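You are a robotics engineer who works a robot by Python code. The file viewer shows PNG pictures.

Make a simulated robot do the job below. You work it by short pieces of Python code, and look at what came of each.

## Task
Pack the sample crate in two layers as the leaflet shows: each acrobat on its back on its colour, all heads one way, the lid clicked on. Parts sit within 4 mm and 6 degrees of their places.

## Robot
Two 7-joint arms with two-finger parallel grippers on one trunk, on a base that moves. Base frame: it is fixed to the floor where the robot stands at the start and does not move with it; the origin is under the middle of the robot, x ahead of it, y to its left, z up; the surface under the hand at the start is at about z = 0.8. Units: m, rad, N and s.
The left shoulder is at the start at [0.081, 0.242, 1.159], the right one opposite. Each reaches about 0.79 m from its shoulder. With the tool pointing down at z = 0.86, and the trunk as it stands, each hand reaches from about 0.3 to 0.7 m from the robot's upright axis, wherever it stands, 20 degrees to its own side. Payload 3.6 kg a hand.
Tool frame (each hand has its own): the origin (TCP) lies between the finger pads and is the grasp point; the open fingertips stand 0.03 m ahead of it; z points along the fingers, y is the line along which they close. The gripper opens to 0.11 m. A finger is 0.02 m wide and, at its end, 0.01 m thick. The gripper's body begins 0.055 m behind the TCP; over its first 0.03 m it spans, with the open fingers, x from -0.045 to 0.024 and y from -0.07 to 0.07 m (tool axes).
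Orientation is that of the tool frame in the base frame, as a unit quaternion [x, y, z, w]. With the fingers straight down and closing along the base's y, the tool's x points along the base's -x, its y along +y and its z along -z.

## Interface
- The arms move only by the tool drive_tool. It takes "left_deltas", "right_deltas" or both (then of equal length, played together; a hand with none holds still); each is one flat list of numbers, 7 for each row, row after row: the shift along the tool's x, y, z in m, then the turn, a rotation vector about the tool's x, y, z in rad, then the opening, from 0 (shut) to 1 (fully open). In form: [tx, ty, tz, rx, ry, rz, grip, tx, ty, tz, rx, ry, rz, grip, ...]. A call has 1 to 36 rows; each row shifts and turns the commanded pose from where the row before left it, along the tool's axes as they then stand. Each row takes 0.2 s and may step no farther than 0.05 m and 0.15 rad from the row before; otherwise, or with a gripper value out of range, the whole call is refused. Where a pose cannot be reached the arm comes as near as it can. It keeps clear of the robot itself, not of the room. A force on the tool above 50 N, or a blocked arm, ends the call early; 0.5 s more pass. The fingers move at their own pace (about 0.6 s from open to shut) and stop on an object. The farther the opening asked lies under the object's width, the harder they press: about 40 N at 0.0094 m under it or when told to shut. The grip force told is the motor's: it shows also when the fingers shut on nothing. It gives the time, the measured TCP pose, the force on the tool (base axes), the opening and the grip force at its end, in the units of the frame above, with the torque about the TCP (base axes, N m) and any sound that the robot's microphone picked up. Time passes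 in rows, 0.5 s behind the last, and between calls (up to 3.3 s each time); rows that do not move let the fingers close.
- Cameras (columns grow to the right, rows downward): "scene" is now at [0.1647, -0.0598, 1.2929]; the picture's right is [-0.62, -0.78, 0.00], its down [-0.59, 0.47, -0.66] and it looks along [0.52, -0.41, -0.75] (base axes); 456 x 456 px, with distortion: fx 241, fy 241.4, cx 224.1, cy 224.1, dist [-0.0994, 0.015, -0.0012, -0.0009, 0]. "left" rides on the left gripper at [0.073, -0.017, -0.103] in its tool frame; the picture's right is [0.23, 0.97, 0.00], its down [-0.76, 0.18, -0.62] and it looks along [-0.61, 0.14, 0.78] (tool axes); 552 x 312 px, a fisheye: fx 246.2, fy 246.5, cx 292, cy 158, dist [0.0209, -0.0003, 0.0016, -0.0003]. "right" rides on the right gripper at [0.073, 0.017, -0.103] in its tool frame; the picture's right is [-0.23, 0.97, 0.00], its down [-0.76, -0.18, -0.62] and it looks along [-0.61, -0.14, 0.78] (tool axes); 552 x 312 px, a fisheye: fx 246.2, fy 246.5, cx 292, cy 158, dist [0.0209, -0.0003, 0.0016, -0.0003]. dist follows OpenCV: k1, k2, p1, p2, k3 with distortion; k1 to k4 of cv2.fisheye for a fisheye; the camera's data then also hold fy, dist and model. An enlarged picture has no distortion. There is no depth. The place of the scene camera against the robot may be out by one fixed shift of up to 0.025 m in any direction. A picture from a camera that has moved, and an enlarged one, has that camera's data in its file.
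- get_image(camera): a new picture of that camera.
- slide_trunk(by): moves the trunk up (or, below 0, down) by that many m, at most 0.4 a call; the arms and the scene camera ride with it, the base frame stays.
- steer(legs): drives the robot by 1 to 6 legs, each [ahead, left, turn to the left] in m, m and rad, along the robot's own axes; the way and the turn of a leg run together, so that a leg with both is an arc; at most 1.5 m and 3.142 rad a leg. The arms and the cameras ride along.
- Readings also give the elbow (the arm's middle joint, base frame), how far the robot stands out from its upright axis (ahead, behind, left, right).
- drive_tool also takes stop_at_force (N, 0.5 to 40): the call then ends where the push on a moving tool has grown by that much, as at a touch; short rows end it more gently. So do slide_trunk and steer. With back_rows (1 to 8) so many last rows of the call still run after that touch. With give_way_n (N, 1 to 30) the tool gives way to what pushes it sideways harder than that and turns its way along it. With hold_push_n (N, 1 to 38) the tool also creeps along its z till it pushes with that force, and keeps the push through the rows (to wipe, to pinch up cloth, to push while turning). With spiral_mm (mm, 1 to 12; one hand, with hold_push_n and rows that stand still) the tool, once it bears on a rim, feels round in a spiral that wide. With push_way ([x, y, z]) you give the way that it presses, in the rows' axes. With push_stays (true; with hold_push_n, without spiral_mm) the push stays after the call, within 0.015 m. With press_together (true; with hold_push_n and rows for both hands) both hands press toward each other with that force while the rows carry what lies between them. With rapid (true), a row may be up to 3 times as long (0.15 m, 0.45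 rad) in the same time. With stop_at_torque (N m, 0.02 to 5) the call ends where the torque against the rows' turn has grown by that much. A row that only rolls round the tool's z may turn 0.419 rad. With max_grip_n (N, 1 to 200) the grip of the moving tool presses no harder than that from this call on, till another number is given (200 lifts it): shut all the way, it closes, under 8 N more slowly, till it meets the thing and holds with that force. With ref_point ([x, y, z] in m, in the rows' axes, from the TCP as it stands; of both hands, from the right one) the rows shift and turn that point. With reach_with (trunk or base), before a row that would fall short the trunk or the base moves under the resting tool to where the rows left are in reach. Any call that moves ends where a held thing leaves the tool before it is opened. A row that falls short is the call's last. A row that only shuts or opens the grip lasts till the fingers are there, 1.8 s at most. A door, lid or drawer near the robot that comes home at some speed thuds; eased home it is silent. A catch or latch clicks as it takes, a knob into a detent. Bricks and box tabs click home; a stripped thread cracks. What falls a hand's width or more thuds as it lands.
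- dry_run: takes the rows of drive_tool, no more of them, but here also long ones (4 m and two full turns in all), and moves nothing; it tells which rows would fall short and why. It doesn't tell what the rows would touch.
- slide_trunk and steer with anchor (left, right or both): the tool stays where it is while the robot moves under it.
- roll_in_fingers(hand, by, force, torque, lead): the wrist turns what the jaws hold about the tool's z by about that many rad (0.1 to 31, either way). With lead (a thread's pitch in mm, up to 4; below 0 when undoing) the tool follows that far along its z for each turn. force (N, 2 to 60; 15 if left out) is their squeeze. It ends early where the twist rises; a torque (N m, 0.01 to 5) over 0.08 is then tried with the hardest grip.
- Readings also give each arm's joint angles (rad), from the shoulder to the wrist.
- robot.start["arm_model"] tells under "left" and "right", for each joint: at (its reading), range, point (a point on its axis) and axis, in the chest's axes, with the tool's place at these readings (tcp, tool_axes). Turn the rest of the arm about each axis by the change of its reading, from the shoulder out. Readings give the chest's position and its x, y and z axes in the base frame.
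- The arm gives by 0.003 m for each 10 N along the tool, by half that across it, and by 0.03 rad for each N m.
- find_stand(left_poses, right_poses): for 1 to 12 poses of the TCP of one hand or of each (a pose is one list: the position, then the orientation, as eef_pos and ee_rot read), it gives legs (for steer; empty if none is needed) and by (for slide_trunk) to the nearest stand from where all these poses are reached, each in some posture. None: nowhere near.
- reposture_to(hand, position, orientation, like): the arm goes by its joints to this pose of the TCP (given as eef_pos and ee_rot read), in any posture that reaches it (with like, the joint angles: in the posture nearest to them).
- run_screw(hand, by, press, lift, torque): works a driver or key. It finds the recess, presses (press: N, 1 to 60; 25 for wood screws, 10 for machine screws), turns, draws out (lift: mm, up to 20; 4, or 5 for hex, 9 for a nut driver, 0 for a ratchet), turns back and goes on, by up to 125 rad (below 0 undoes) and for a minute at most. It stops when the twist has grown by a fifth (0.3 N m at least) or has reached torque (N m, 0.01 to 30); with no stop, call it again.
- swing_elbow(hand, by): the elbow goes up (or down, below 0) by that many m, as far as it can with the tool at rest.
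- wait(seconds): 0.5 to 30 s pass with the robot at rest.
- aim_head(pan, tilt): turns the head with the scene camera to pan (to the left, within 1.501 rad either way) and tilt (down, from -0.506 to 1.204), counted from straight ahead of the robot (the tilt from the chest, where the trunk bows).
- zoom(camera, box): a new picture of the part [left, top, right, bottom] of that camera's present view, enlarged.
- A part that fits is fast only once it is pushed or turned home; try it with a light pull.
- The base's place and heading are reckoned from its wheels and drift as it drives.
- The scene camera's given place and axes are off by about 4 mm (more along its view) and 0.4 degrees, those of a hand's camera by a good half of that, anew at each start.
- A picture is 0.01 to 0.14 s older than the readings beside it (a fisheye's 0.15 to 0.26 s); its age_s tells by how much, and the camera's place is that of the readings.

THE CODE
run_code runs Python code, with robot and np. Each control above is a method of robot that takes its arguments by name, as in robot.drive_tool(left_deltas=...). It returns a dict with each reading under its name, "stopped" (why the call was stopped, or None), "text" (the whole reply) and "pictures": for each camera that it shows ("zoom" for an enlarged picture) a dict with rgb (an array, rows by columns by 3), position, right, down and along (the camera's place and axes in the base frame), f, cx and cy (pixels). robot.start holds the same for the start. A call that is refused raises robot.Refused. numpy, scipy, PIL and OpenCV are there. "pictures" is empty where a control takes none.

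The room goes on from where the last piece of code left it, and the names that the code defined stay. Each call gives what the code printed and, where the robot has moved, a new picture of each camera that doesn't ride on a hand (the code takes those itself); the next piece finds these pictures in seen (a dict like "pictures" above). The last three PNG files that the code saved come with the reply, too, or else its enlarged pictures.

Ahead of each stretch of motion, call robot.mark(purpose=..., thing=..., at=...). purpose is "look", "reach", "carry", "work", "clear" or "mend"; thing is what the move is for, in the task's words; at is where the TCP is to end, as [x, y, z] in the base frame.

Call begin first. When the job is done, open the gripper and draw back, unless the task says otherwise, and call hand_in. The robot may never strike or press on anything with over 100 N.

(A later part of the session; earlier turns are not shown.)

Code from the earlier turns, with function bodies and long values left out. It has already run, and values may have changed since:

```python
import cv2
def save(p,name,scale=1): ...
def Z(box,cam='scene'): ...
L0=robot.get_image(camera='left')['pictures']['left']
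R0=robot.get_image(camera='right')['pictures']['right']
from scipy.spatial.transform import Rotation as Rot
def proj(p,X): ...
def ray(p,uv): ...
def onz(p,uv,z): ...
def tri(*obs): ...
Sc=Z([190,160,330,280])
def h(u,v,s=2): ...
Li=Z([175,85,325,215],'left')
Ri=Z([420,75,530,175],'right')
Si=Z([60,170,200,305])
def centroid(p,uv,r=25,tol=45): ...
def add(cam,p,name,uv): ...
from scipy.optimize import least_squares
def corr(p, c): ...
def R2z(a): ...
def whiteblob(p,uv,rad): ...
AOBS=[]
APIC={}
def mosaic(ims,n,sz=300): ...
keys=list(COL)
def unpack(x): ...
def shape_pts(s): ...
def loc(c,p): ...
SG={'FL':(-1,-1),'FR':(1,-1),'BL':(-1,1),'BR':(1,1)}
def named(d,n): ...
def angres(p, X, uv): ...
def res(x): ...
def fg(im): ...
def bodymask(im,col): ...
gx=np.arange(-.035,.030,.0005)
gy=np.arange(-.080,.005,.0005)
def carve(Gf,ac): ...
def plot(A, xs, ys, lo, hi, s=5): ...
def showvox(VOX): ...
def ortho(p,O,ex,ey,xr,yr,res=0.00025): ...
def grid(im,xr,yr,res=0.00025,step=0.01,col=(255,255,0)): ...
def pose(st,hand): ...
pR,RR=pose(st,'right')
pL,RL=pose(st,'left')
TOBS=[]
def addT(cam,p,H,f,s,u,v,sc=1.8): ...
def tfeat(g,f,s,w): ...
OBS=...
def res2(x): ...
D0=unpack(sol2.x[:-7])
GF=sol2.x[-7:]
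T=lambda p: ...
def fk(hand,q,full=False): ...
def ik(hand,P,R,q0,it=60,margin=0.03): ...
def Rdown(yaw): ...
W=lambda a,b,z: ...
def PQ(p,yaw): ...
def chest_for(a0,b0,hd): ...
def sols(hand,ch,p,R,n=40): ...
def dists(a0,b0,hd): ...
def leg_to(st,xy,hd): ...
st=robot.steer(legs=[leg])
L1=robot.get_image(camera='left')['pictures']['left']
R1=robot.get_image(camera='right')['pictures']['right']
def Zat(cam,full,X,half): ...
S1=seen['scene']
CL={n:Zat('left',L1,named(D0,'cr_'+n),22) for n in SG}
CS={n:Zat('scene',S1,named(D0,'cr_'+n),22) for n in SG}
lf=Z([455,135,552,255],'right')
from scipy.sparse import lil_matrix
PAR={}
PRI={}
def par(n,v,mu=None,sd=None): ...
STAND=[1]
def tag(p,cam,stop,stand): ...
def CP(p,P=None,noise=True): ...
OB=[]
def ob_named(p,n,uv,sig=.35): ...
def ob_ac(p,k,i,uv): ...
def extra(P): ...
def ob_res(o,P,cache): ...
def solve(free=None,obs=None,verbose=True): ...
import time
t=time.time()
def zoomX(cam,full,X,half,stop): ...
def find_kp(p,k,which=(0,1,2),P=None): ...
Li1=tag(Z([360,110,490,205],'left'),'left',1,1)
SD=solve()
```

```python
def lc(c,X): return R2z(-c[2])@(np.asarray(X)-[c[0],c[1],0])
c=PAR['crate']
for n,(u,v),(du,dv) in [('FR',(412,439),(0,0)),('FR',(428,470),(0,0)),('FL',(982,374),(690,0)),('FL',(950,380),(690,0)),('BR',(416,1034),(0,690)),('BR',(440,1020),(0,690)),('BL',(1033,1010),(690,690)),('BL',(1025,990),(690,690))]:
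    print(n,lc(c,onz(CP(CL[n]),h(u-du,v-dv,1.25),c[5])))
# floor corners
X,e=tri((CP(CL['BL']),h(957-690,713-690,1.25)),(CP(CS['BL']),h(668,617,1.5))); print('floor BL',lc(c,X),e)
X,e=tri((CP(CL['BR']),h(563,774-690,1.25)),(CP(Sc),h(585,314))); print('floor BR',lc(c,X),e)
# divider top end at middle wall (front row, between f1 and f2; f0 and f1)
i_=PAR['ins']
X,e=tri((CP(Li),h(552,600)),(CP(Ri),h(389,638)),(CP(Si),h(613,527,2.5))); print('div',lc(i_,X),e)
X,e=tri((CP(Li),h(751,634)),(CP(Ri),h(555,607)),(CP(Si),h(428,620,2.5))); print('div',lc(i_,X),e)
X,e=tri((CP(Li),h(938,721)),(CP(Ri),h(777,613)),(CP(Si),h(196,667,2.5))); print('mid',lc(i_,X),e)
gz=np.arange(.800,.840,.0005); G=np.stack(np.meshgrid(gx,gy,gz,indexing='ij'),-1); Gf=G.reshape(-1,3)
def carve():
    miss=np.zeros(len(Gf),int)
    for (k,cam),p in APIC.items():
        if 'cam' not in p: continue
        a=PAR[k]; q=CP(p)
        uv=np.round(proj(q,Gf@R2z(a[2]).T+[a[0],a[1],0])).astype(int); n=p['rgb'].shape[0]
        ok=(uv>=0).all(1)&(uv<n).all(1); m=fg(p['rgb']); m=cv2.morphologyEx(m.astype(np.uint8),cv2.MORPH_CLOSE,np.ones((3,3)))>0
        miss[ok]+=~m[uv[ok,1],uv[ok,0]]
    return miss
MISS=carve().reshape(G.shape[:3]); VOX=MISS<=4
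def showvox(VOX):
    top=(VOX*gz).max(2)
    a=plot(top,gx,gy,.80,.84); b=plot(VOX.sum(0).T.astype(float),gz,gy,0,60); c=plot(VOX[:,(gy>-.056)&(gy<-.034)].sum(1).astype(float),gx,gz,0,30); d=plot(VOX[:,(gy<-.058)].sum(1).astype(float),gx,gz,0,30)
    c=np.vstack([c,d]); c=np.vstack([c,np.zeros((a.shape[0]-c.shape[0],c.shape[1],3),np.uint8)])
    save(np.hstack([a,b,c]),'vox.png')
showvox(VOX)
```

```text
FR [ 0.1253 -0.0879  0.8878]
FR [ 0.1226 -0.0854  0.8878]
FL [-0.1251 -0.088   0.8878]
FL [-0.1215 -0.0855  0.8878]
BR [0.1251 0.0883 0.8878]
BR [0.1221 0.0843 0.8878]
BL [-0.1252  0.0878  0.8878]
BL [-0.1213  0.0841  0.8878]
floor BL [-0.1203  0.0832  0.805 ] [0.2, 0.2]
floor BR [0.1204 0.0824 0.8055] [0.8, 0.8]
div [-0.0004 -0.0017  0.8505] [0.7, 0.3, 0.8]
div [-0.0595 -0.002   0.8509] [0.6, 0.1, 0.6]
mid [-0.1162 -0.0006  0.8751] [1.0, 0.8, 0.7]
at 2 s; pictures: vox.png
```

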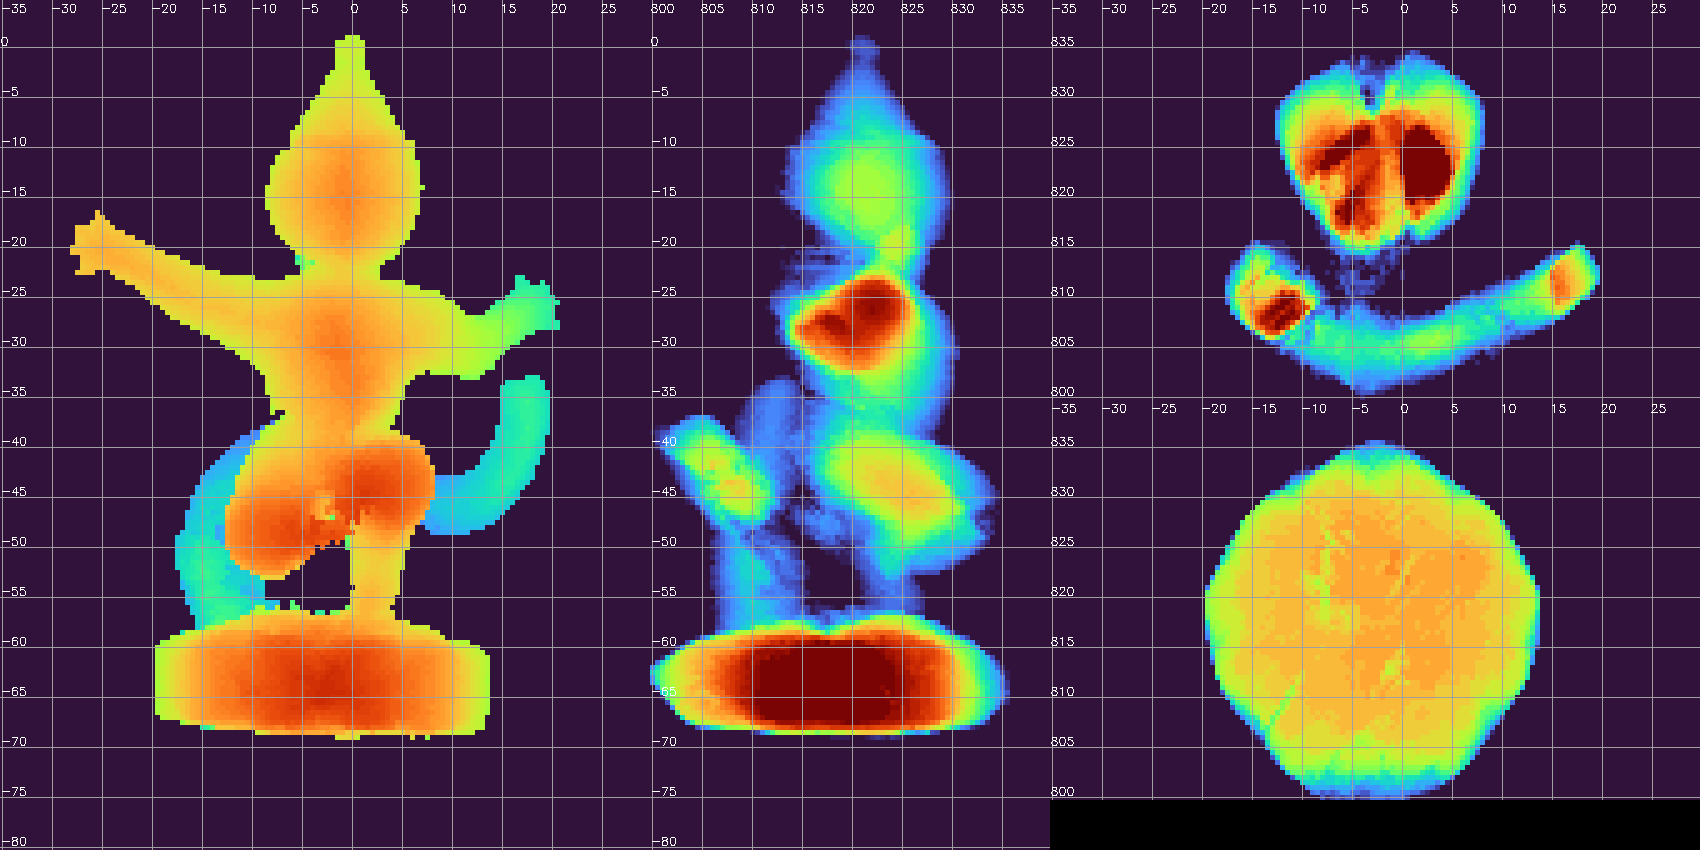

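```python
from scipy.ndimage import gaussian_filter1d
GRIP={'left':1.0,'right':1.0}
def path(wps,vmax=.042,wmax=.135,blend=.5,ease=(True,True),nmin=1):
    # wps: (pos, yaw, grip[, speed factor]) tool pointing down; returns sampled list
    A=np.array([np.r_[w[0],w[1],w[2]] for w in wps],float); t=[0]
    for i in range(1,len(A)):
        d=A[i]-A[i-1]; sp=wps[i][3] if len(wps[i])>3 else 1
        t.append(t[-1]+max(np.linalg.norm(d[:3])/vmax/sp,abs(d[3])/wmax,abs(d[4])/.3,.05))
    t=np.array(t); tt=np.arange(-4,t[-1]+4,.02); B=np.stack([np.interp(tt,t,A[:,j]) for j in range(5)],1)
    B=gaussian_filter1d(B,blend/.02,axis=0,mode='nearest')
    t0=-blend*1.2; t1=t[-1]+blend*1.2; n=max(nmin,int(np.ceil(t1-t0))); ts=np.linspace(t0,t1,n+1)[1:]
    S=np.stack([np.interp(ts,tt,B[:,j]) for j in range(5)],1); S[-1]=A[-1]; return S
def yaw_of(R): return np.arctan2(-R[1,0],-R[0,0])
YAW={'left':0.,'right':0.}
def cur(hand):
    p,R=pose(st,hand); y=yaw_of(R); y+=2*np.pi*np.round((YAW[hand]-y)/(2*np.pi)); return p,y,GRIP[hand]
CMD={}
def rows_from(p,R,poses):
    out=[]
    for P,Rn,g in poses:
        out+=list(R.T@(P-p))+list(Rot.from_matrix(R.T@Rn).as_rotvec())+[float(np.clip(g,0,1))]; p,R=P,Rn
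    return [float(v) for v in out]
def plan(hand,wps,**kw):
    S=path([cur(hand)]+wps,**kw); p,R=pose(st,hand)
    return rows_from(p,R,[(s[:3],Rdown(s[3]),s[4]) for s in S]),S
def brief(s,hand):
    p,R=pose(s,hand)
    print(f"t={s['time_s']} {hand} pos {p} yaw {np.degrees(yaw_of(R)):.2f} tilt {np.degrees(R[:2,2]).round(2)} F {s[hand+'_wrist_force']} Tq {s[hand+'_wrist_torque']} w {s[hand+'_grip_width']} gf {s[hand+'_grasp_force']} q {s[hand+'_joint angles']} elbow {s[hand+'_elbow']} stopped {s['stopped']}")
    known=('time_s','left_','right_','trunk travel','robot x','stands out','chest ','head pan')
    for l in s['text'].split('\n'):
        if l.strip() and not l.startswith(known): print('   >',l)
def go(hand,wps,dry=True,path_kw={},hold=0,**kw):
    global st
    rows,S=plan(hand,wps,**path_kw); rows+=([0.]*6+[rows[-1]])*hold
    if dry:
        d=robot.dry_run(**{hand+'_deltas':rows})
        if dry=='only' or not DRYOK(d): print(len(rows)//7,'rows; dry:',d['text']); return None
    st=robot.drive_tool(**{hand+'_deltas':rows},**kw); GRIP[hand]=rows[-1]; YAW[hand]=S[-1][3]; brief(st,hand)
    if not st['stopped']: print('   err mm',((pose(st,hand)[0]-S[-1][:3])*1000).round(1))
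    return st
i_=PAR['ins']; yI=i_[2]+np.pi
go('left',[(np.array([i_[0],i_[1],.99]),yI,.3),(np.array([i_[0],i_[1],.945]),yI,.3)],dry='only')
d=robot.dry_run(left_deltas=plan('left',[(np.array([i_[0],i_[1],.99]),yI,.3)])[0]); print({k:v for k,v in d.items() if k!='pictures'})
```

```text
16 rows; dry: every row is in reach
{'stopped': None, 'text': 'every row is in reach', 'every row is in reach': ''}
at 2 s; pictures: scene
```

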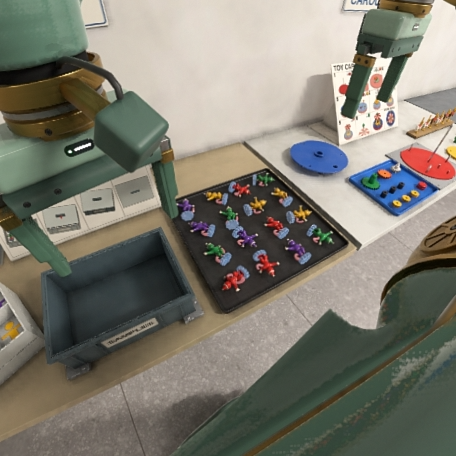

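```python
DRYOK=lambda d:d['text'].strip().startswith('every row is in reach')
def mark(purpose,thing,p): robot.mark(purpose=purpose,thing=thing,at=[float(v) for v in p])
mark('reach','first insert',[i_[0],i_[1],.885])
go('left',[(np.array([i_[0],i_[1],.975]),yI,.3),(np.array([i_[0],i_[1],.94]),yI,.3)])
def shot(cam): return robot.get_image(camera=cam)['pictures'][cam]
L2=shot('left'); save(L2,'L2.png',2)
```

```text
t=6.7 left pos [ 0.5882 -0.0942  0.9396] yaw 90.49 tilt [-0.08 -0.24] F [-0.3, 0.1, 1.3] Tq [0.0, 0.0, 0.0] w 0.0329 gf 0.1 q [1.927, 0.878, -1.92, 1.672, -1.955, 1.618, -1.049] elbow [0.41, 0.1271, 1.1887] stopped None
   > left joints allow a turn about the tool's z of: [1.92, -4.538]
   err mm [ 0.  -1.  -0.4]
at 7 s; pictures: scene, L2.png
```

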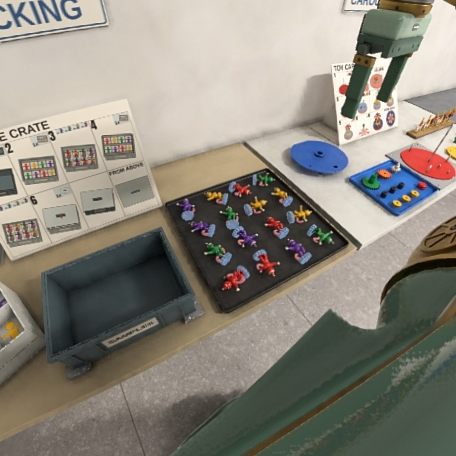

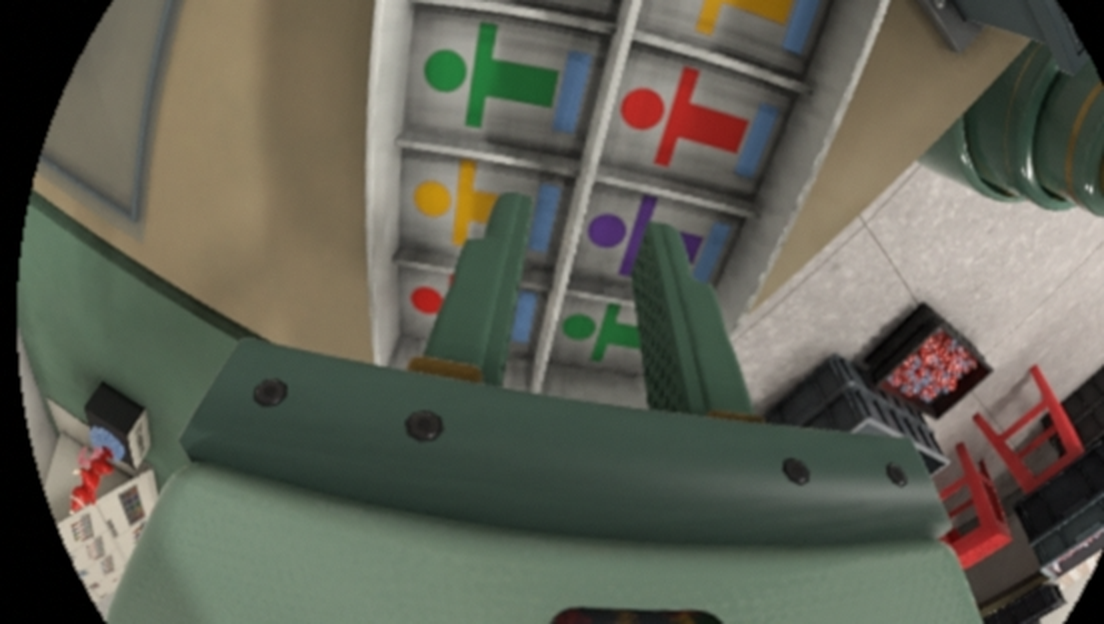

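```python
HCOL={'b0':'red','b1':'yellow','b2':'green','b3':'purple','f0':'green','f1':'purple','f2':'red','f3':'yellow'}
def head_uv(p,X,col,ax=None):
    # centre of a printed head near X (world), measured in a top view; returns pixel, area mm2
    q=CP(p); r=.014; e=.0002
    im=ortho(q,X,[1,0,0],[0,1,0],(-r,r),(-r,r),e); n=im.shape[0]
    hsv=cv2.cvtColor(im,cv2.COLOR_RGB2HSV); m=bodymask(im,col)
    if not m.any(): return None,0
    s=np.median(hsv[...,1][m]); m=(hsv[...,1]>s*.55)&cv2.dilate(m.astype(np.uint8),np.ones((5,5))).astype(bool)
    m=cv2.morphologyEx(m.astype(np.uint8),cv2.MORPH_OPEN,np.ones((7,7)))
    nn,lab=cv2.connectedComponents(m); l=lab[n//2,n//2]
    if l==0: return None,0
    ys,xs=np.nonzero(lab==l); Xm=X+np.array([-r+xs.mean()*e,r-ys.mean()*e,0])
    return proj(q,Xm),len(xs)*e*e*1e6
def see_heads(cam,full,stop,Xs,half=30):
    out={}
    for n,X in Xs.items():
        u=proj(corr(full,PAR[cam]),X); H_,W_=full['rgb'].shape[:2]
        if not(10<u[0]<W_-10 and 8<u[1]<H_-8): continue
        p=zoomX(cam,full,X,half,stop); uv,a=head_uv(p,X,HCOL[n])
        if uv is None: continue
        print(n,round(a),((onz(CP(p),uv,X[2])-X)*1000).round(1)[:2],end=' | '); out[n]=(p,uv,a)
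    print(); return out
hs=see_heads('left',L2,2,{n:named(PAR,'hd_'+n) for n in HCOL})
LF3=Z([58,138,100,180]); LF5=Z([0,211,44,255]); LFall=Z([0,95,170,265])
save(np.hstack([LF3['rgb'],LF5['rgb']]),'lf35.png',2); save(LFall,'lfall.png',2.5)
```

```text
b0 248 [-3.3  2.9] | b1 257 [-3.6  2.6] | b2 252 [-3.6  2.1] | f0 256 [-4.1  3. ] | f1 256 [-4.1  2.5] | f2 259 [-4.1  2.1] |
at 7 s; pictures: lf35.png, lfall.png
```

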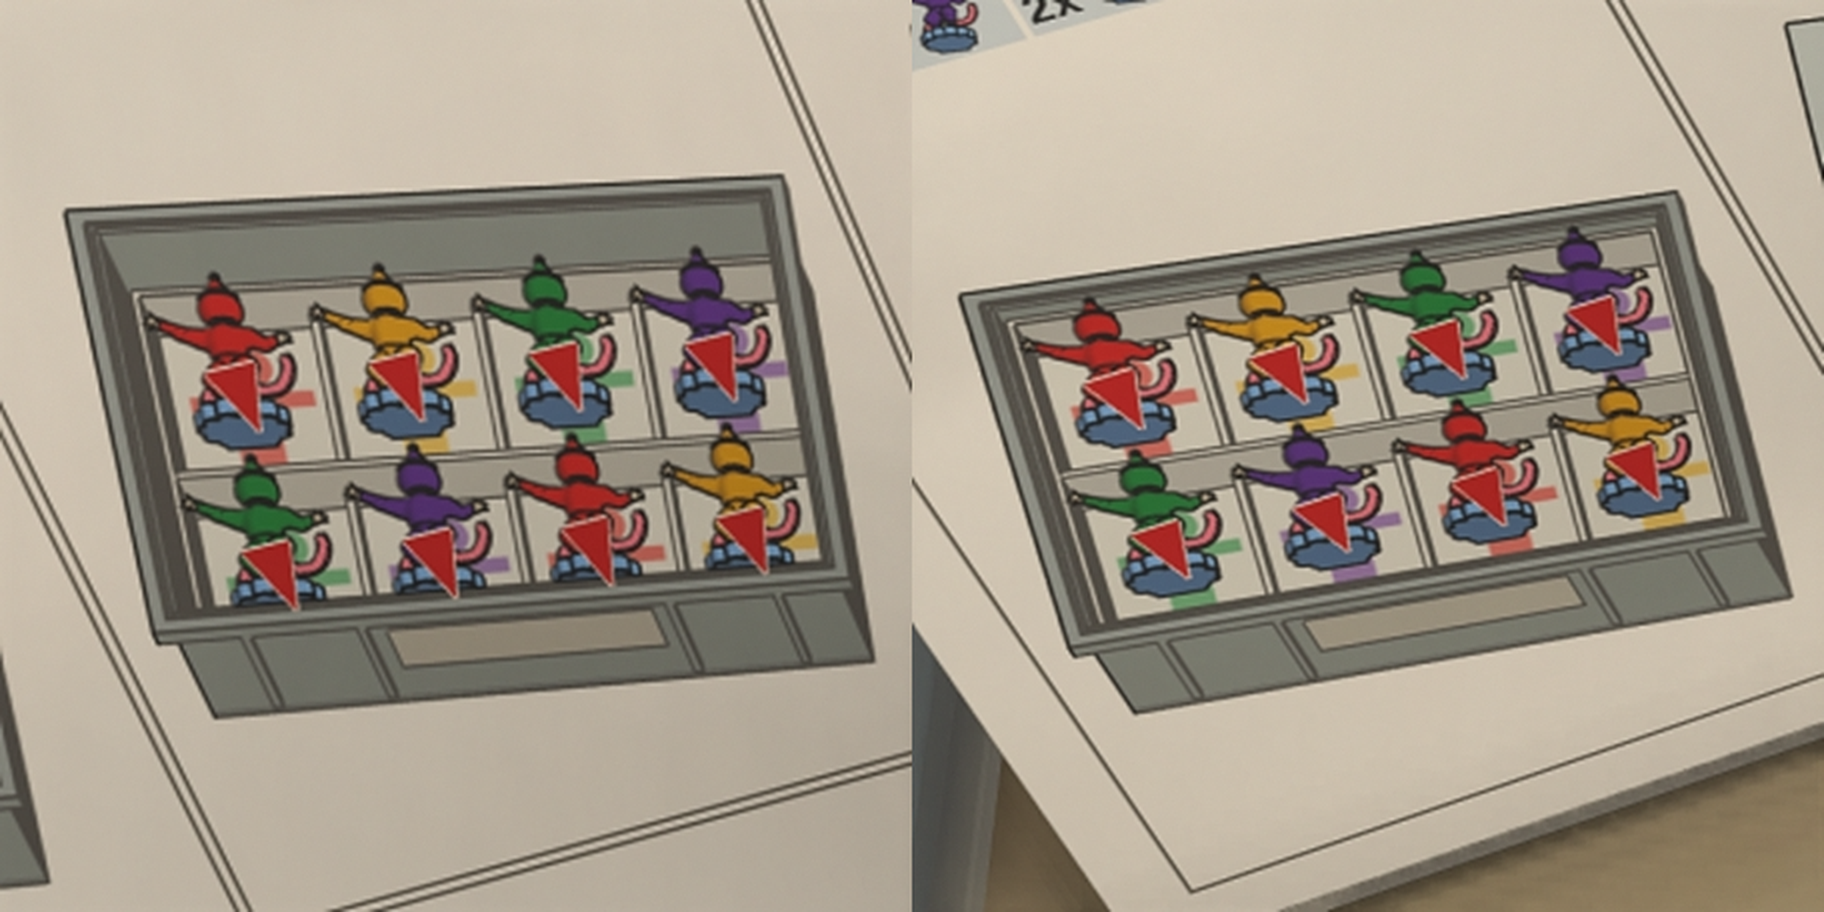

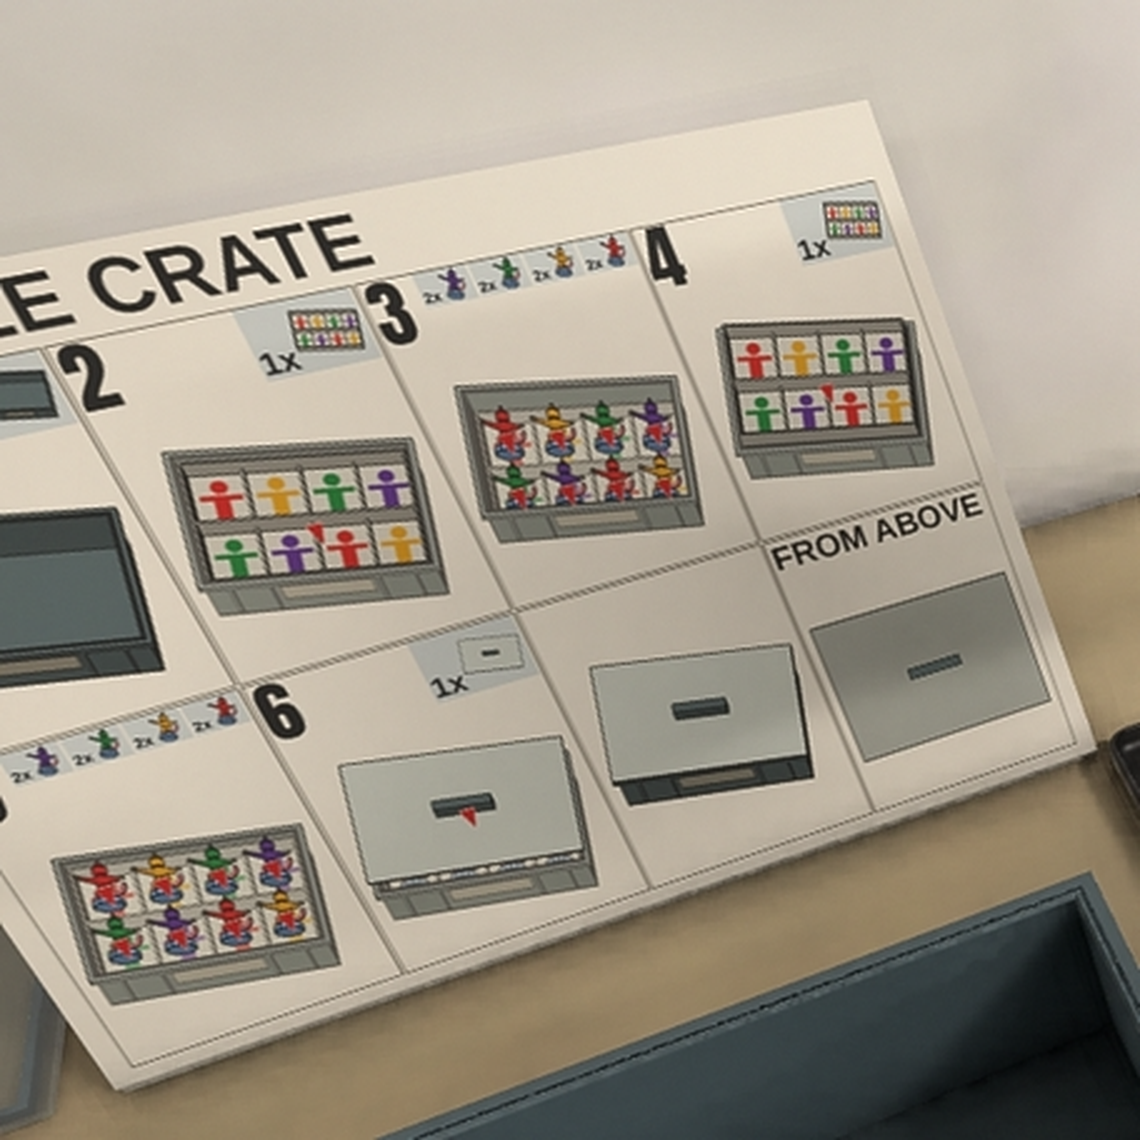

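```python
for n,(p,uv,a) in hs.items(): ob_named(p,'hd_'+n,uv,.2)
SD=solve()
for n in ['left','right','scene','stand0','crate','ins','shape','gf']+[n for n in PAR if isinstance(n,tuple) and isinstance(n[0],str)]: print(n,PAR[n],SD[n])
pl,Rl=pose(st,'left'); print(Rl.T@(L2['position']-pl), Rl.T@L2['along'],Rl.T@L2['right'])
print(RL.T@(L0['position']-pL), RL.T@L0['along'],RL.T@L0['right'])
print(RR.T@(R0['position']-pR), RR.T@R0['along'],RR.T@R0['right'])
```

```text
rms 0.66 outliers [(('left', 0), 'in_BL', [-1.0, 2.1]), (('left', 0), 'in_BR', [-0.3, 1.7])]
left [-0.0069 -0.0002  0.0013  0.0007 -0.001   0.0013] [0.0013 0.0012 0.0012 0.0002 0.0005 0.0011]
right [ 0.0046  0.0017 -0.0006 -0.0036 -0.0002 -0.001 ] [0.0013 0.0011 0.001  0.0002 0.0005 0.0011]
scene [ 0.0026  0.0018 -0.0019 -0.0081  0.0071 -0.0161] [0.0011 0.0015 0.0011 0.0007 0.0007 0.001 ]
stand0 [-0.0017  0.0011  0.0044] [0.0008 0.0006 0.0011]
crate [ 0.4482 -0.3725 -1.9753  0.261   0.1871  0.8908] [0.0005 0.0004 0.0013 0.0004 0.0004 0.0012]
ins [ 0.5849 -0.0932 -1.5588  0.2385  0.1641  0.8775  0.8041  0.059  -0.0172  0.0639  0.8431] [0.0006 0.0006 0.0015 0.0005 0.0006 0.0012 0.0013 0.0001 0.0004 0.0004 0.0012]
shape [ 0.8245 -0.0258  0.829   0.0183 -0.026   0.8182] [0.0012 0.0001 0.0012 0.0002 0.0001 0.0012]
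gf [ 0.0098  0.0014  0.03    0.0233 -0.065   0.0464  0.0255] [0.0002 0.0004 0.0007 0.0005 0.0009 0.0005 0.0003]
('scene', 0) [ 0.0002 -0.0005 -0.0002 -0.0002 -0.0002  0.0004] [0.0008 0.0011 0.0008 0.0005 0.0004 0.0005]
('left', 0) [-0.0002 -0.0006 -0.0008  0.0001  0.0002 -0.0006] [0.0009 0.001  0.0011 0.0004 0.0004 0.0006]
('right', 0) [ 0.     -0.0002 -0.0003 -0.0002 -0.     -0.0007] [0.0008 0.0009 0.0009 0.0004 0.0004 0.0005]
('left', 1) [-0.0001  0.0006 -0.0007  0.0001 -0.0001  0.0012] [0.0009 0.001  0.0009 0.0003 0.0003 0.0004]
('scene', 1) [ 0.0002  0.0019  0.0003  0.0029 -0.0001 -0.0002] [0.0008 0.0015 0.0008 0.0009 0.0004 0.0004]
('right', 1) [ 0.0004  0.0003 -0.0001  0.0003 -0.0002  0.    ] [0.0009 0.0009 0.0008 0.0005 0.0004 0.0004]
('left', 2) [ 0.0005  0.     -0.0001 -0.0001 -0.0004  0.    ] [0.0011 0.001  0.0009 0.0004 0.0005 0.0004]
[ 0.0744 -0.0156 -0.1031] [-0.6098  0.142   0.7796] [0.2275 0.9738 0.0007]
[ 0.0723 -0.0178 -0.1024] [-0.6058  0.1418  0.7829] [0.229  0.9734 0.0008]
[ 0.0733  0.0174 -0.1024] [-0.6064 -0.1432  0.7822] [-0.2281  0.9736  0.0015]
at 7 s; pictures: none, as the robot has not moved
```

```python
for i in range(2):
    g=robot.get_image(camera='left'); print([k for k in g.keys()]); print(g['text']); p=g['pictures']['left']; print(p['position'],p['along'],p['right'])
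print(L2['position'],L2['along'],L2['right']); print(st['left_eef_pos'],st['left_ee_rot'])
print(Rl.T@(st['pictures']['left']['position']-pl) if 'left' in st['pictures'] else st['pictures'].keys())
```

```text
['stopped', 'text', 'taken', 'pictures']
taken
[ 0.6046 -0.168   1.043 ] [-0.1483  0.6053 -0.782 ] [-0.9718 -0.2358  0.0017]
['stopped', 'text', 'taken', 'pictures']
taken
[ 0.6046 -0.168   1.043 ] [-0.1483  0.6053 -0.782 ] [-0.9718 -0.2358  0.0017]
[ 0.6046 -0.168   1.043 ] [-0.1483  0.6053 -0.782 ] [-0.9718 -0.2358  0.0017]
[0.5882, -0.0942, 0.9396] [0.71, -0.704, 0.001, 0.002]
dict_keys([])
at 7 s; pictures: none, as the robot has not moved
```

```python
def mount(hand):
    s=1 if hand=='left' else -1
    al=np.array([-.607,s*.1424,.7818]); al/=np.linalg.norm(al); ri=np.array([s*.1424,.607,0]); ri/=np.linalg.norm(ri)
    return np.array([.073,-s*.0171,-.1027]),np.stack([ri,np.cross(al,ri),al],1)
def Rcam(p):
    R=np.stack([p['right'],p['down'],p['along']],1); U,_,Vt=np.linalg.svd(R); return U@Vt
def tool_from(p,hand,fit=False):
    # tool pose implied by a hand picture (fit: with this stop's fitted reading error)
    q=corr(p,PAR[p['stop']]) if fit else p
    mp,mR=mount(hand); R=Rcam(q)@mR.T; return q['position']-R@mp,R
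TOBS=[(cam,p,(tool_from(p,cam)+(H[2],)) if cam!='scene' else tool_from(L0,'left')+(H[2],),f,s,uv) for cam,p,H,f,s,uv in TOBS]
NOISE=[.0018]*3+[.0006]*3
for n in PRI:
    if isinstance(n,tuple): PRI[n]=(np.zeros(6),np.array(NOISE if n!=('scene',1) else [.0018]*3+[.003,.003,.003]))
def tag(p,cam,stop,stand):
    p['cam']=cam;p['stop']=(cam,stop);p['stand']=stand
    if p['stop'] not in PAR: par(p['stop'],np.zeros(6),None,NOISE)
    return p
OB=[o for o in OB if not(o[0]['stop']==('left',0) and o[5] in('in_BL','in_BR'))]
SD=solve()
for n in ['left','right','scene','stand0','crate','ins','shape','gf']+[n for n in PAR if isinstance(n,tuple) and isinstance(n[0],str)]: print(n,PAR[n],SD[n])
tag(L2,'left',2,1); tp,tR=tool_from(L2,'left',True); print(tp,np.degrees(yaw_of(tR)),np.degrees(tR[:2,2]),tool_from(L2,'left')[0])
```

```text
rms 0.49 outliers []
left [-0.0065 -0.001   0.0021  0.     -0.001   0.0024] [0.0016 0.0014 0.0013 0.0002 0.0005 0.0013]
right [ 0.0035  0.0007 -0.0005 -0.0033 -0.0009 -0.0004] [0.0016 0.0013 0.0011 0.0002 0.0005 0.0013]
scene [ 0.0028  0.0025 -0.0013 -0.0089  0.0072 -0.0145] [0.0015 0.0017 0.0015 0.0009 0.0008 0.0015]
stand0 [-0.0023  0.001   0.0051] [0.0011 0.001  0.0015]
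crate [ 0.4486 -0.3729 -1.9755  0.2613  0.1873  0.8896] [0.0007 0.0006 0.0015 0.0005 0.0004 0.0014]
ins [ 0.5857 -0.0934 -1.5591  0.2385  0.1648  0.8764  0.8027  0.059  -0.0174  0.0637  0.8418] [0.0008 0.0009 0.0017 0.0006 0.0006 0.0014 0.0015 0.0001 0.0004 0.0004 0.0014]
shape [ 0.8235 -0.0258  0.8279  0.0183 -0.026   0.8171] [0.0014 0.0001 0.0014 0.0002 0.0002 0.0015]
gf [ 0.0098  0.0011  0.0299  0.0234 -0.0646  0.0462  0.0253] [0.0002 0.0005 0.0007 0.0005 0.001  0.0006 0.0003]
('scene', 0) [ 0.0002 -0.0004 -0.0001 -0.0001 -0.0002  0.0001] [0.0013 0.0014 0.0014 0.0006 0.0006 0.0006]
('left', 0) [-0.0002 -0.0007 -0.0014  0.0006  0.0003 -0.0003] [0.0014 0.0015 0.0015 0.0007 0.0006 0.0006]
('right', 0) [ 0.0001 -0.0002  0.0002 -0.0006  0.0002 -0.0003] [0.0014 0.0013 0.0013 0.0007 0.0005 0.0005]
('left', 1) [-0.0004  0.0011 -0.0012  0.0004 -0.0004  0.0011] [0.0014 0.0014 0.0013 0.0006 0.0006 0.0005]
('scene', 1) [ 0.0004  0.0006  0.0002  0.0042  0.0003 -0.001 ] [0.0014 0.0015 0.0014 0.001  0.0009 0.0009]
('right', 1) [ 0.0006  0.     -0.0002  0.0002 -0.0001 -0.    ] [0.0014 0.0014 0.0013 0.0006 0.0005 0.0005]
('left', 2) [ 0.0013  0.0007 -0.0005  0.0001 -0.0012 -0.0002] [0.0022 0.0018 0.0015 0.0006 0.001  0.0006]
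[ 0.5869 -0.0965  0.9396] 90.48470075905725 [-0.0884 -0.1207] [ 0.5868 -0.0952  0.9403]
at 7 s; pictures: none, as the robot has not moved
```

```python
def plan(hand,wps,start=None,**kw):
    p,R=pose(st,hand) if start is None else start
    y=yaw_of(R); y+=2*np.pi*np.round((YAW[hand]-y)/(2*np.pi))
    S=path([(p,y,GRIP[hand])]+wps,**kw)
    return rows_from(p,R,[(s[:3],Rdown(s[3]),s[4]) for s in S]),S
def go(hand,wps,start=None,dry=True,path_kw={},hold=0,shut=None,**kw):
    global st
    rows,S=plan(hand,wps,start,**path_kw); rows+=([0.]*6+[rows[-1]])*hold
    if shut is not None: rows+=[0.]*6+[float(shut)]
    if dry:
        d=robot.dry_run(**{hand+'_deltas':rows})
        if dry=='only' or not DRYOK(d): print(len(rows)//7,'rows; dry:',d['text']); return None
    st=robot.drive_tool(**{hand+'_deltas':rows},**kw); GRIP[hand]=rows[-1]; YAW[hand]=S[-1][3]; brief(st,hand)
    if not st['stopped']: print('   err mm',((pose(st,hand)[0]-S[-1][:3])*1000).round(1))
    return st
i_=PAR['ins']; yI=i_[2]+np.pi; gp=np.array([i_[0],i_[1],i_[5]+.011])
mark('reach','first insert',gp)
go('left',[(gp+[0,0,.03],yI,.2,.6),(gp,yI,.15,.45)],start=(tp,tR),shut=0)
L3=shot('left'); save(L3,'L3.png',2)
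```

```text
t=8.4 left pos [ 0.5865 -0.0905  0.886 ] yaw 90.97 tilt [-0.08  0.24] F [1.2, -0.3, -0.3] Tq [0.09, 0.03, -0.03] w 0.0021 gf 40.0 q [1.81, 0.873, -1.927, 1.653, -1.991, 1.504, -0.988] elbow [0.4132, 0.1271, 1.1627] stopped None
   > left joints allow a turn about the tool's z of: [2.094, -4.363]
   err mm [ 0.8  2.9 -1.4]
at 8 s; pictures: scene, L3.png
```

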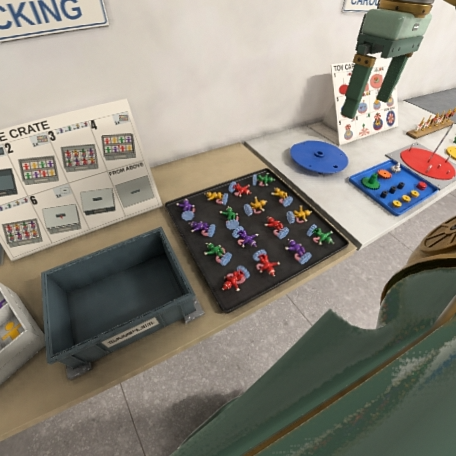

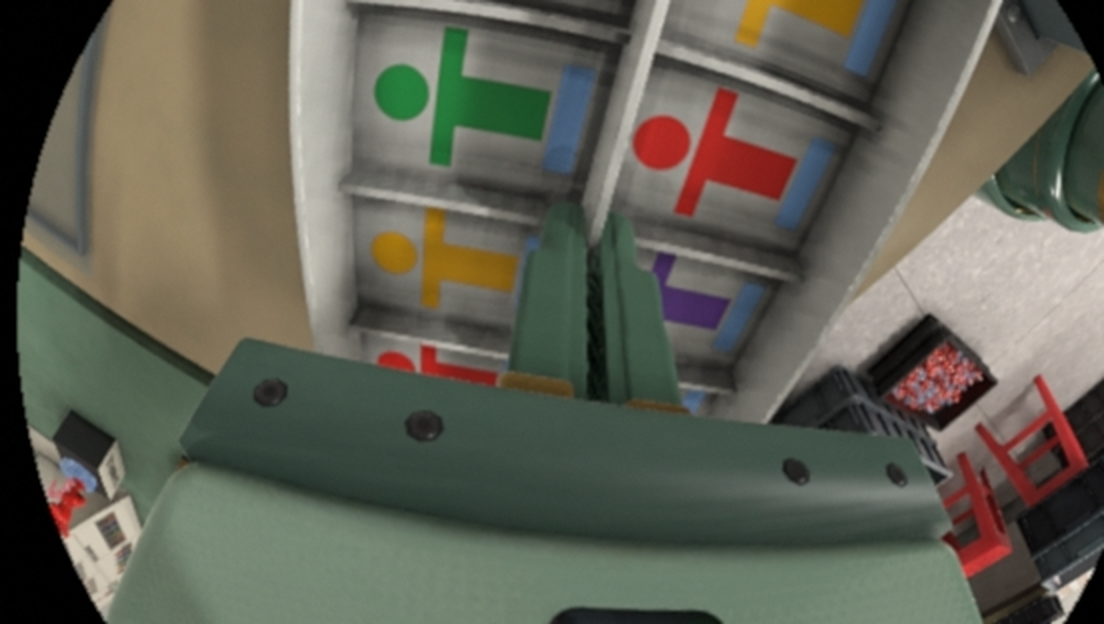

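```python
tag(L3,'left',3,1)
hs=see_heads('left',L3,3,{n:named(PAR,'hd_'+n) for n in ['b2','b1','f2']},half=36)
tp,tR=tool_from(L3,'left'); print(tp,np.degrees(yaw_of(tR)),np.degrees(tR[:2,2]))
c=PAR['crate']; yC=c[2]+np.pi
off=lc(i_,tp); print('tool in insert',off)
hp=loc(c,[off[0],0,0]); hp[2]=tp[2]+(c[5]+.012-(i_[5]-.0369)); print(hp)
mark('carry','first insert',[hp[0],hp[1],.853])
up=tp+[0,0,.085]
go('left',[(tp+[0,0,.02],yI,0,.5),(up,yI,0,.8),(hp+[0,0,.022],yC,0,.9),(hp,yC,0,.5)],start=(tp,tR),hold=2)
L4=tag(shot('left'),'left',4,1); save(L4,'L4.png',2)
S4=tag(shot('scene'),'scene',4,1); Sz=Z([20,200,220,400]); save(Sz,'Sz.png',2.5)
```

```text
b2 247 [-0.9  2.2] | b1 251 [-1.   2.1] | f2 254 [-0.7  2. ] | 
[ 0.5851 -0.0913  0.8863] 90.92569323493848 [-0.0366  0.2328]
tool in insert [-0.0022 -0.0006  0.8863]
[ 0.4495 -0.3709  0.9484]
t=11.7 left pos [ 0.4498 -0.3723  0.9492] yaw 66.59 tilt [ 0.38 -0.16] F [-0.4, -0.4, -1.2] Tq [-0.05, 0.01, 0.0] w 0.0021 gf 40.2 q [1.883, 0.168, -1.791, 1.655, -1.941, 1.628, -0.771] elbow [0.4549, -0.0869, 1.1948] stopped None
   > left joints allow a turn about the tool's z of: [2.269, -4.189]
   err mm [ 0.3 -1.4  0.8]
at 12 s; pictures: scene, L4.png, Sz.png
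```

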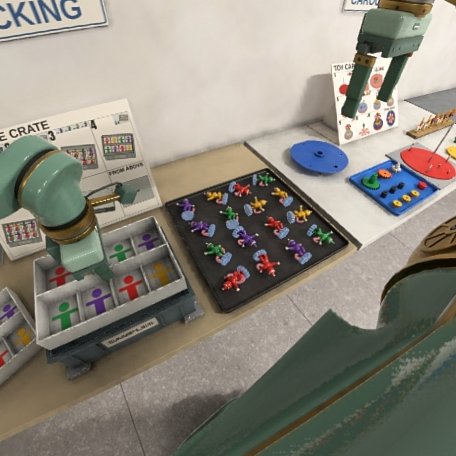

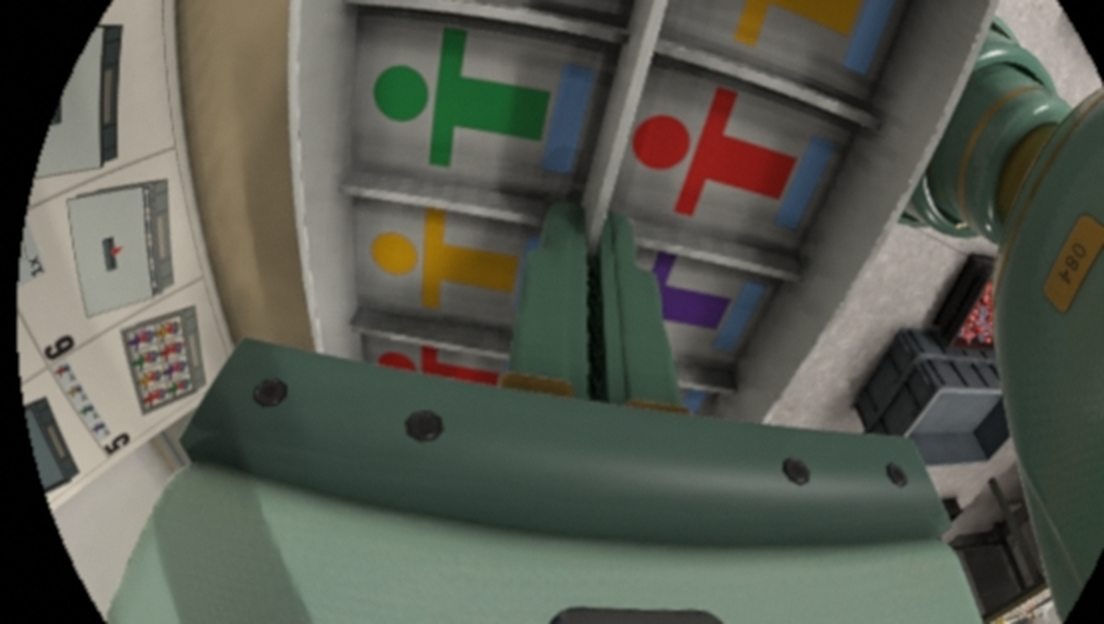

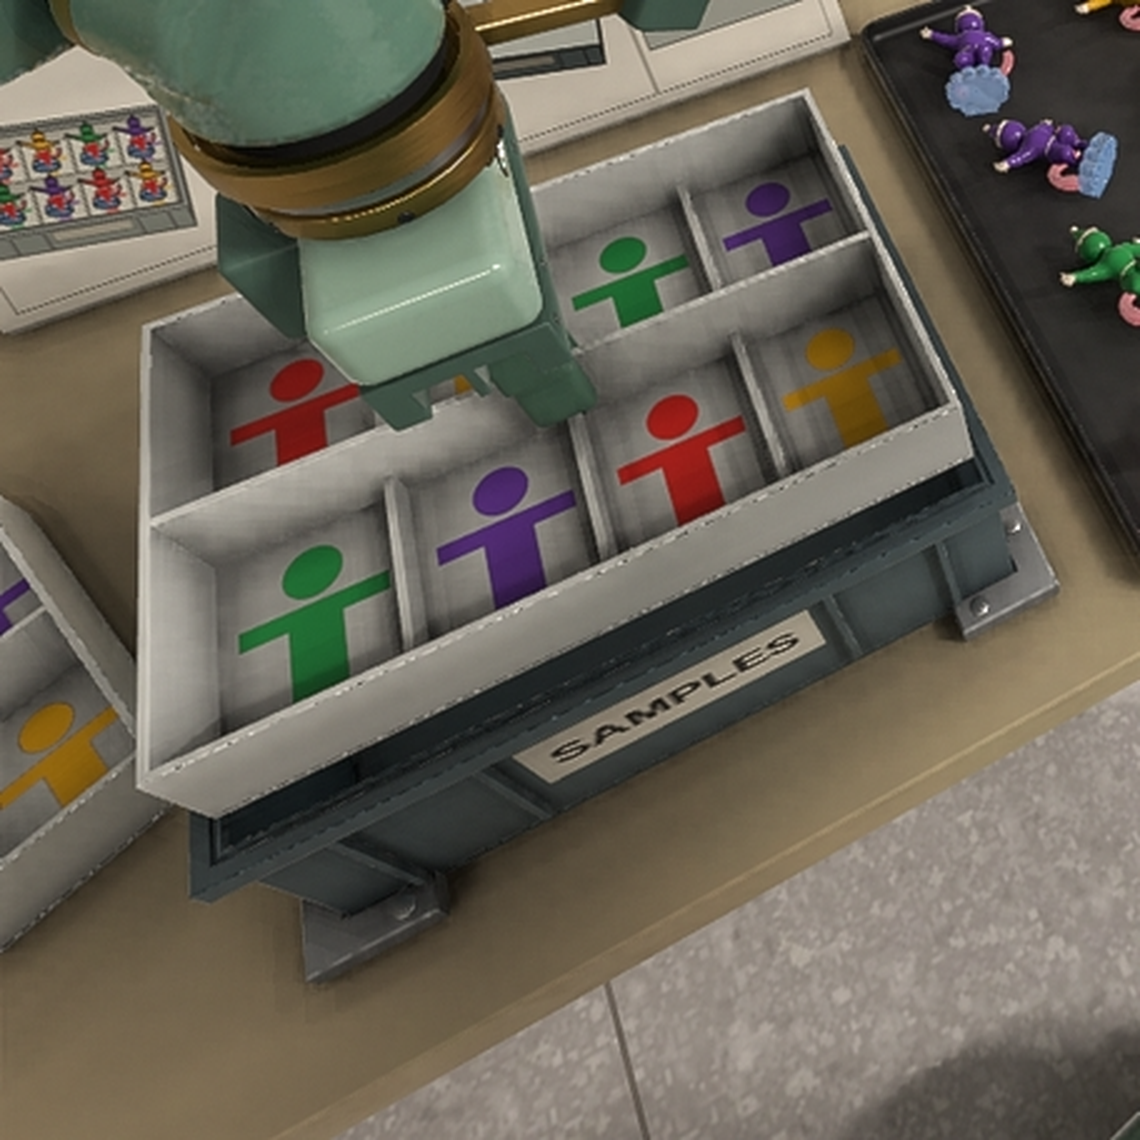

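```python
def insloc(P,n):
    c=P['ins']
    if n[:3]=='in_': s=SG[n[3:5]]; return np.array([s[0]*c[3]/2,s[1]*c[4]/2,-(c[5]-c[6])/2 if n.endswith('b') else 0])
    return np.array([(int(n[4])-1.5)*c[7],c[8] if n[3]=='f' else c[9],c[10]-c[5]])
def body(v,X): return v[:3]+R2z(v[5])@Rot.from_rotvec([v[3],v[4],0]).as_matrix()@X
def ob_ins(p,key,n,uv,sig=.25): OB.append((p,np.array(uv,float),lambda P:body(P[key],insloc(P,n)),[key,'ins'],sig,(key,n)))
par('h1',[c[0],c[1],c[5]+.012+.0369,0,0,c[2]])
R4=tag(shot('right'),'right',4,1)
hs=see_heads('scene',S4,4,{n:body(PAR['h1'],insloc(PAR,'hd_'+n)) for n in ['b0','b2','b3','f0','f1','f2','f3']},half=24)
for n,(p,uv,a) in hs.items(): ob_ins(p,'h1','hd_'+n,uv)
hl=see_heads('left',L4,4,{n:body(PAR['h1'],insloc(PAR,'hd_'+n)) for n in ['b2','b1','f2']},half=36)
for n,(p,uv,a) in hl.items(): ob_ins(p,'h1','hd_'+n,uv)
C4={n:zoomX('scene',S4,named(PAR,'cr_'+n)+[0,0,.02],26,4) for n in SG}
save(mosaic([C4[n]['rgb'] for n in ['BL','BR','FL','FR']],2,684),'cs.png')
Rz=tag(Z([430,0,552,130],'right'),'right',4,1); save(Rz,'Rz.png',2.5)
```

```text
b0 256 [ 5.  -0.1] | b2 247 [ 5.3 -0.3] | b3 249 [ 5.3 -0.5] | f0 251 [ 4.6 -0. ] | f1 253 [4.7 0. ] | f2 256 [ 4.9 -0. ] | f3 260 [ 4.9 -0.1] | 
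b2 255 [ 2.2 -0.3] | b1 258 [2.5 0.3] | f2 259 [ 1.3 -0. ] |
at 12 s; pictures: cs.png, Rz.png
```

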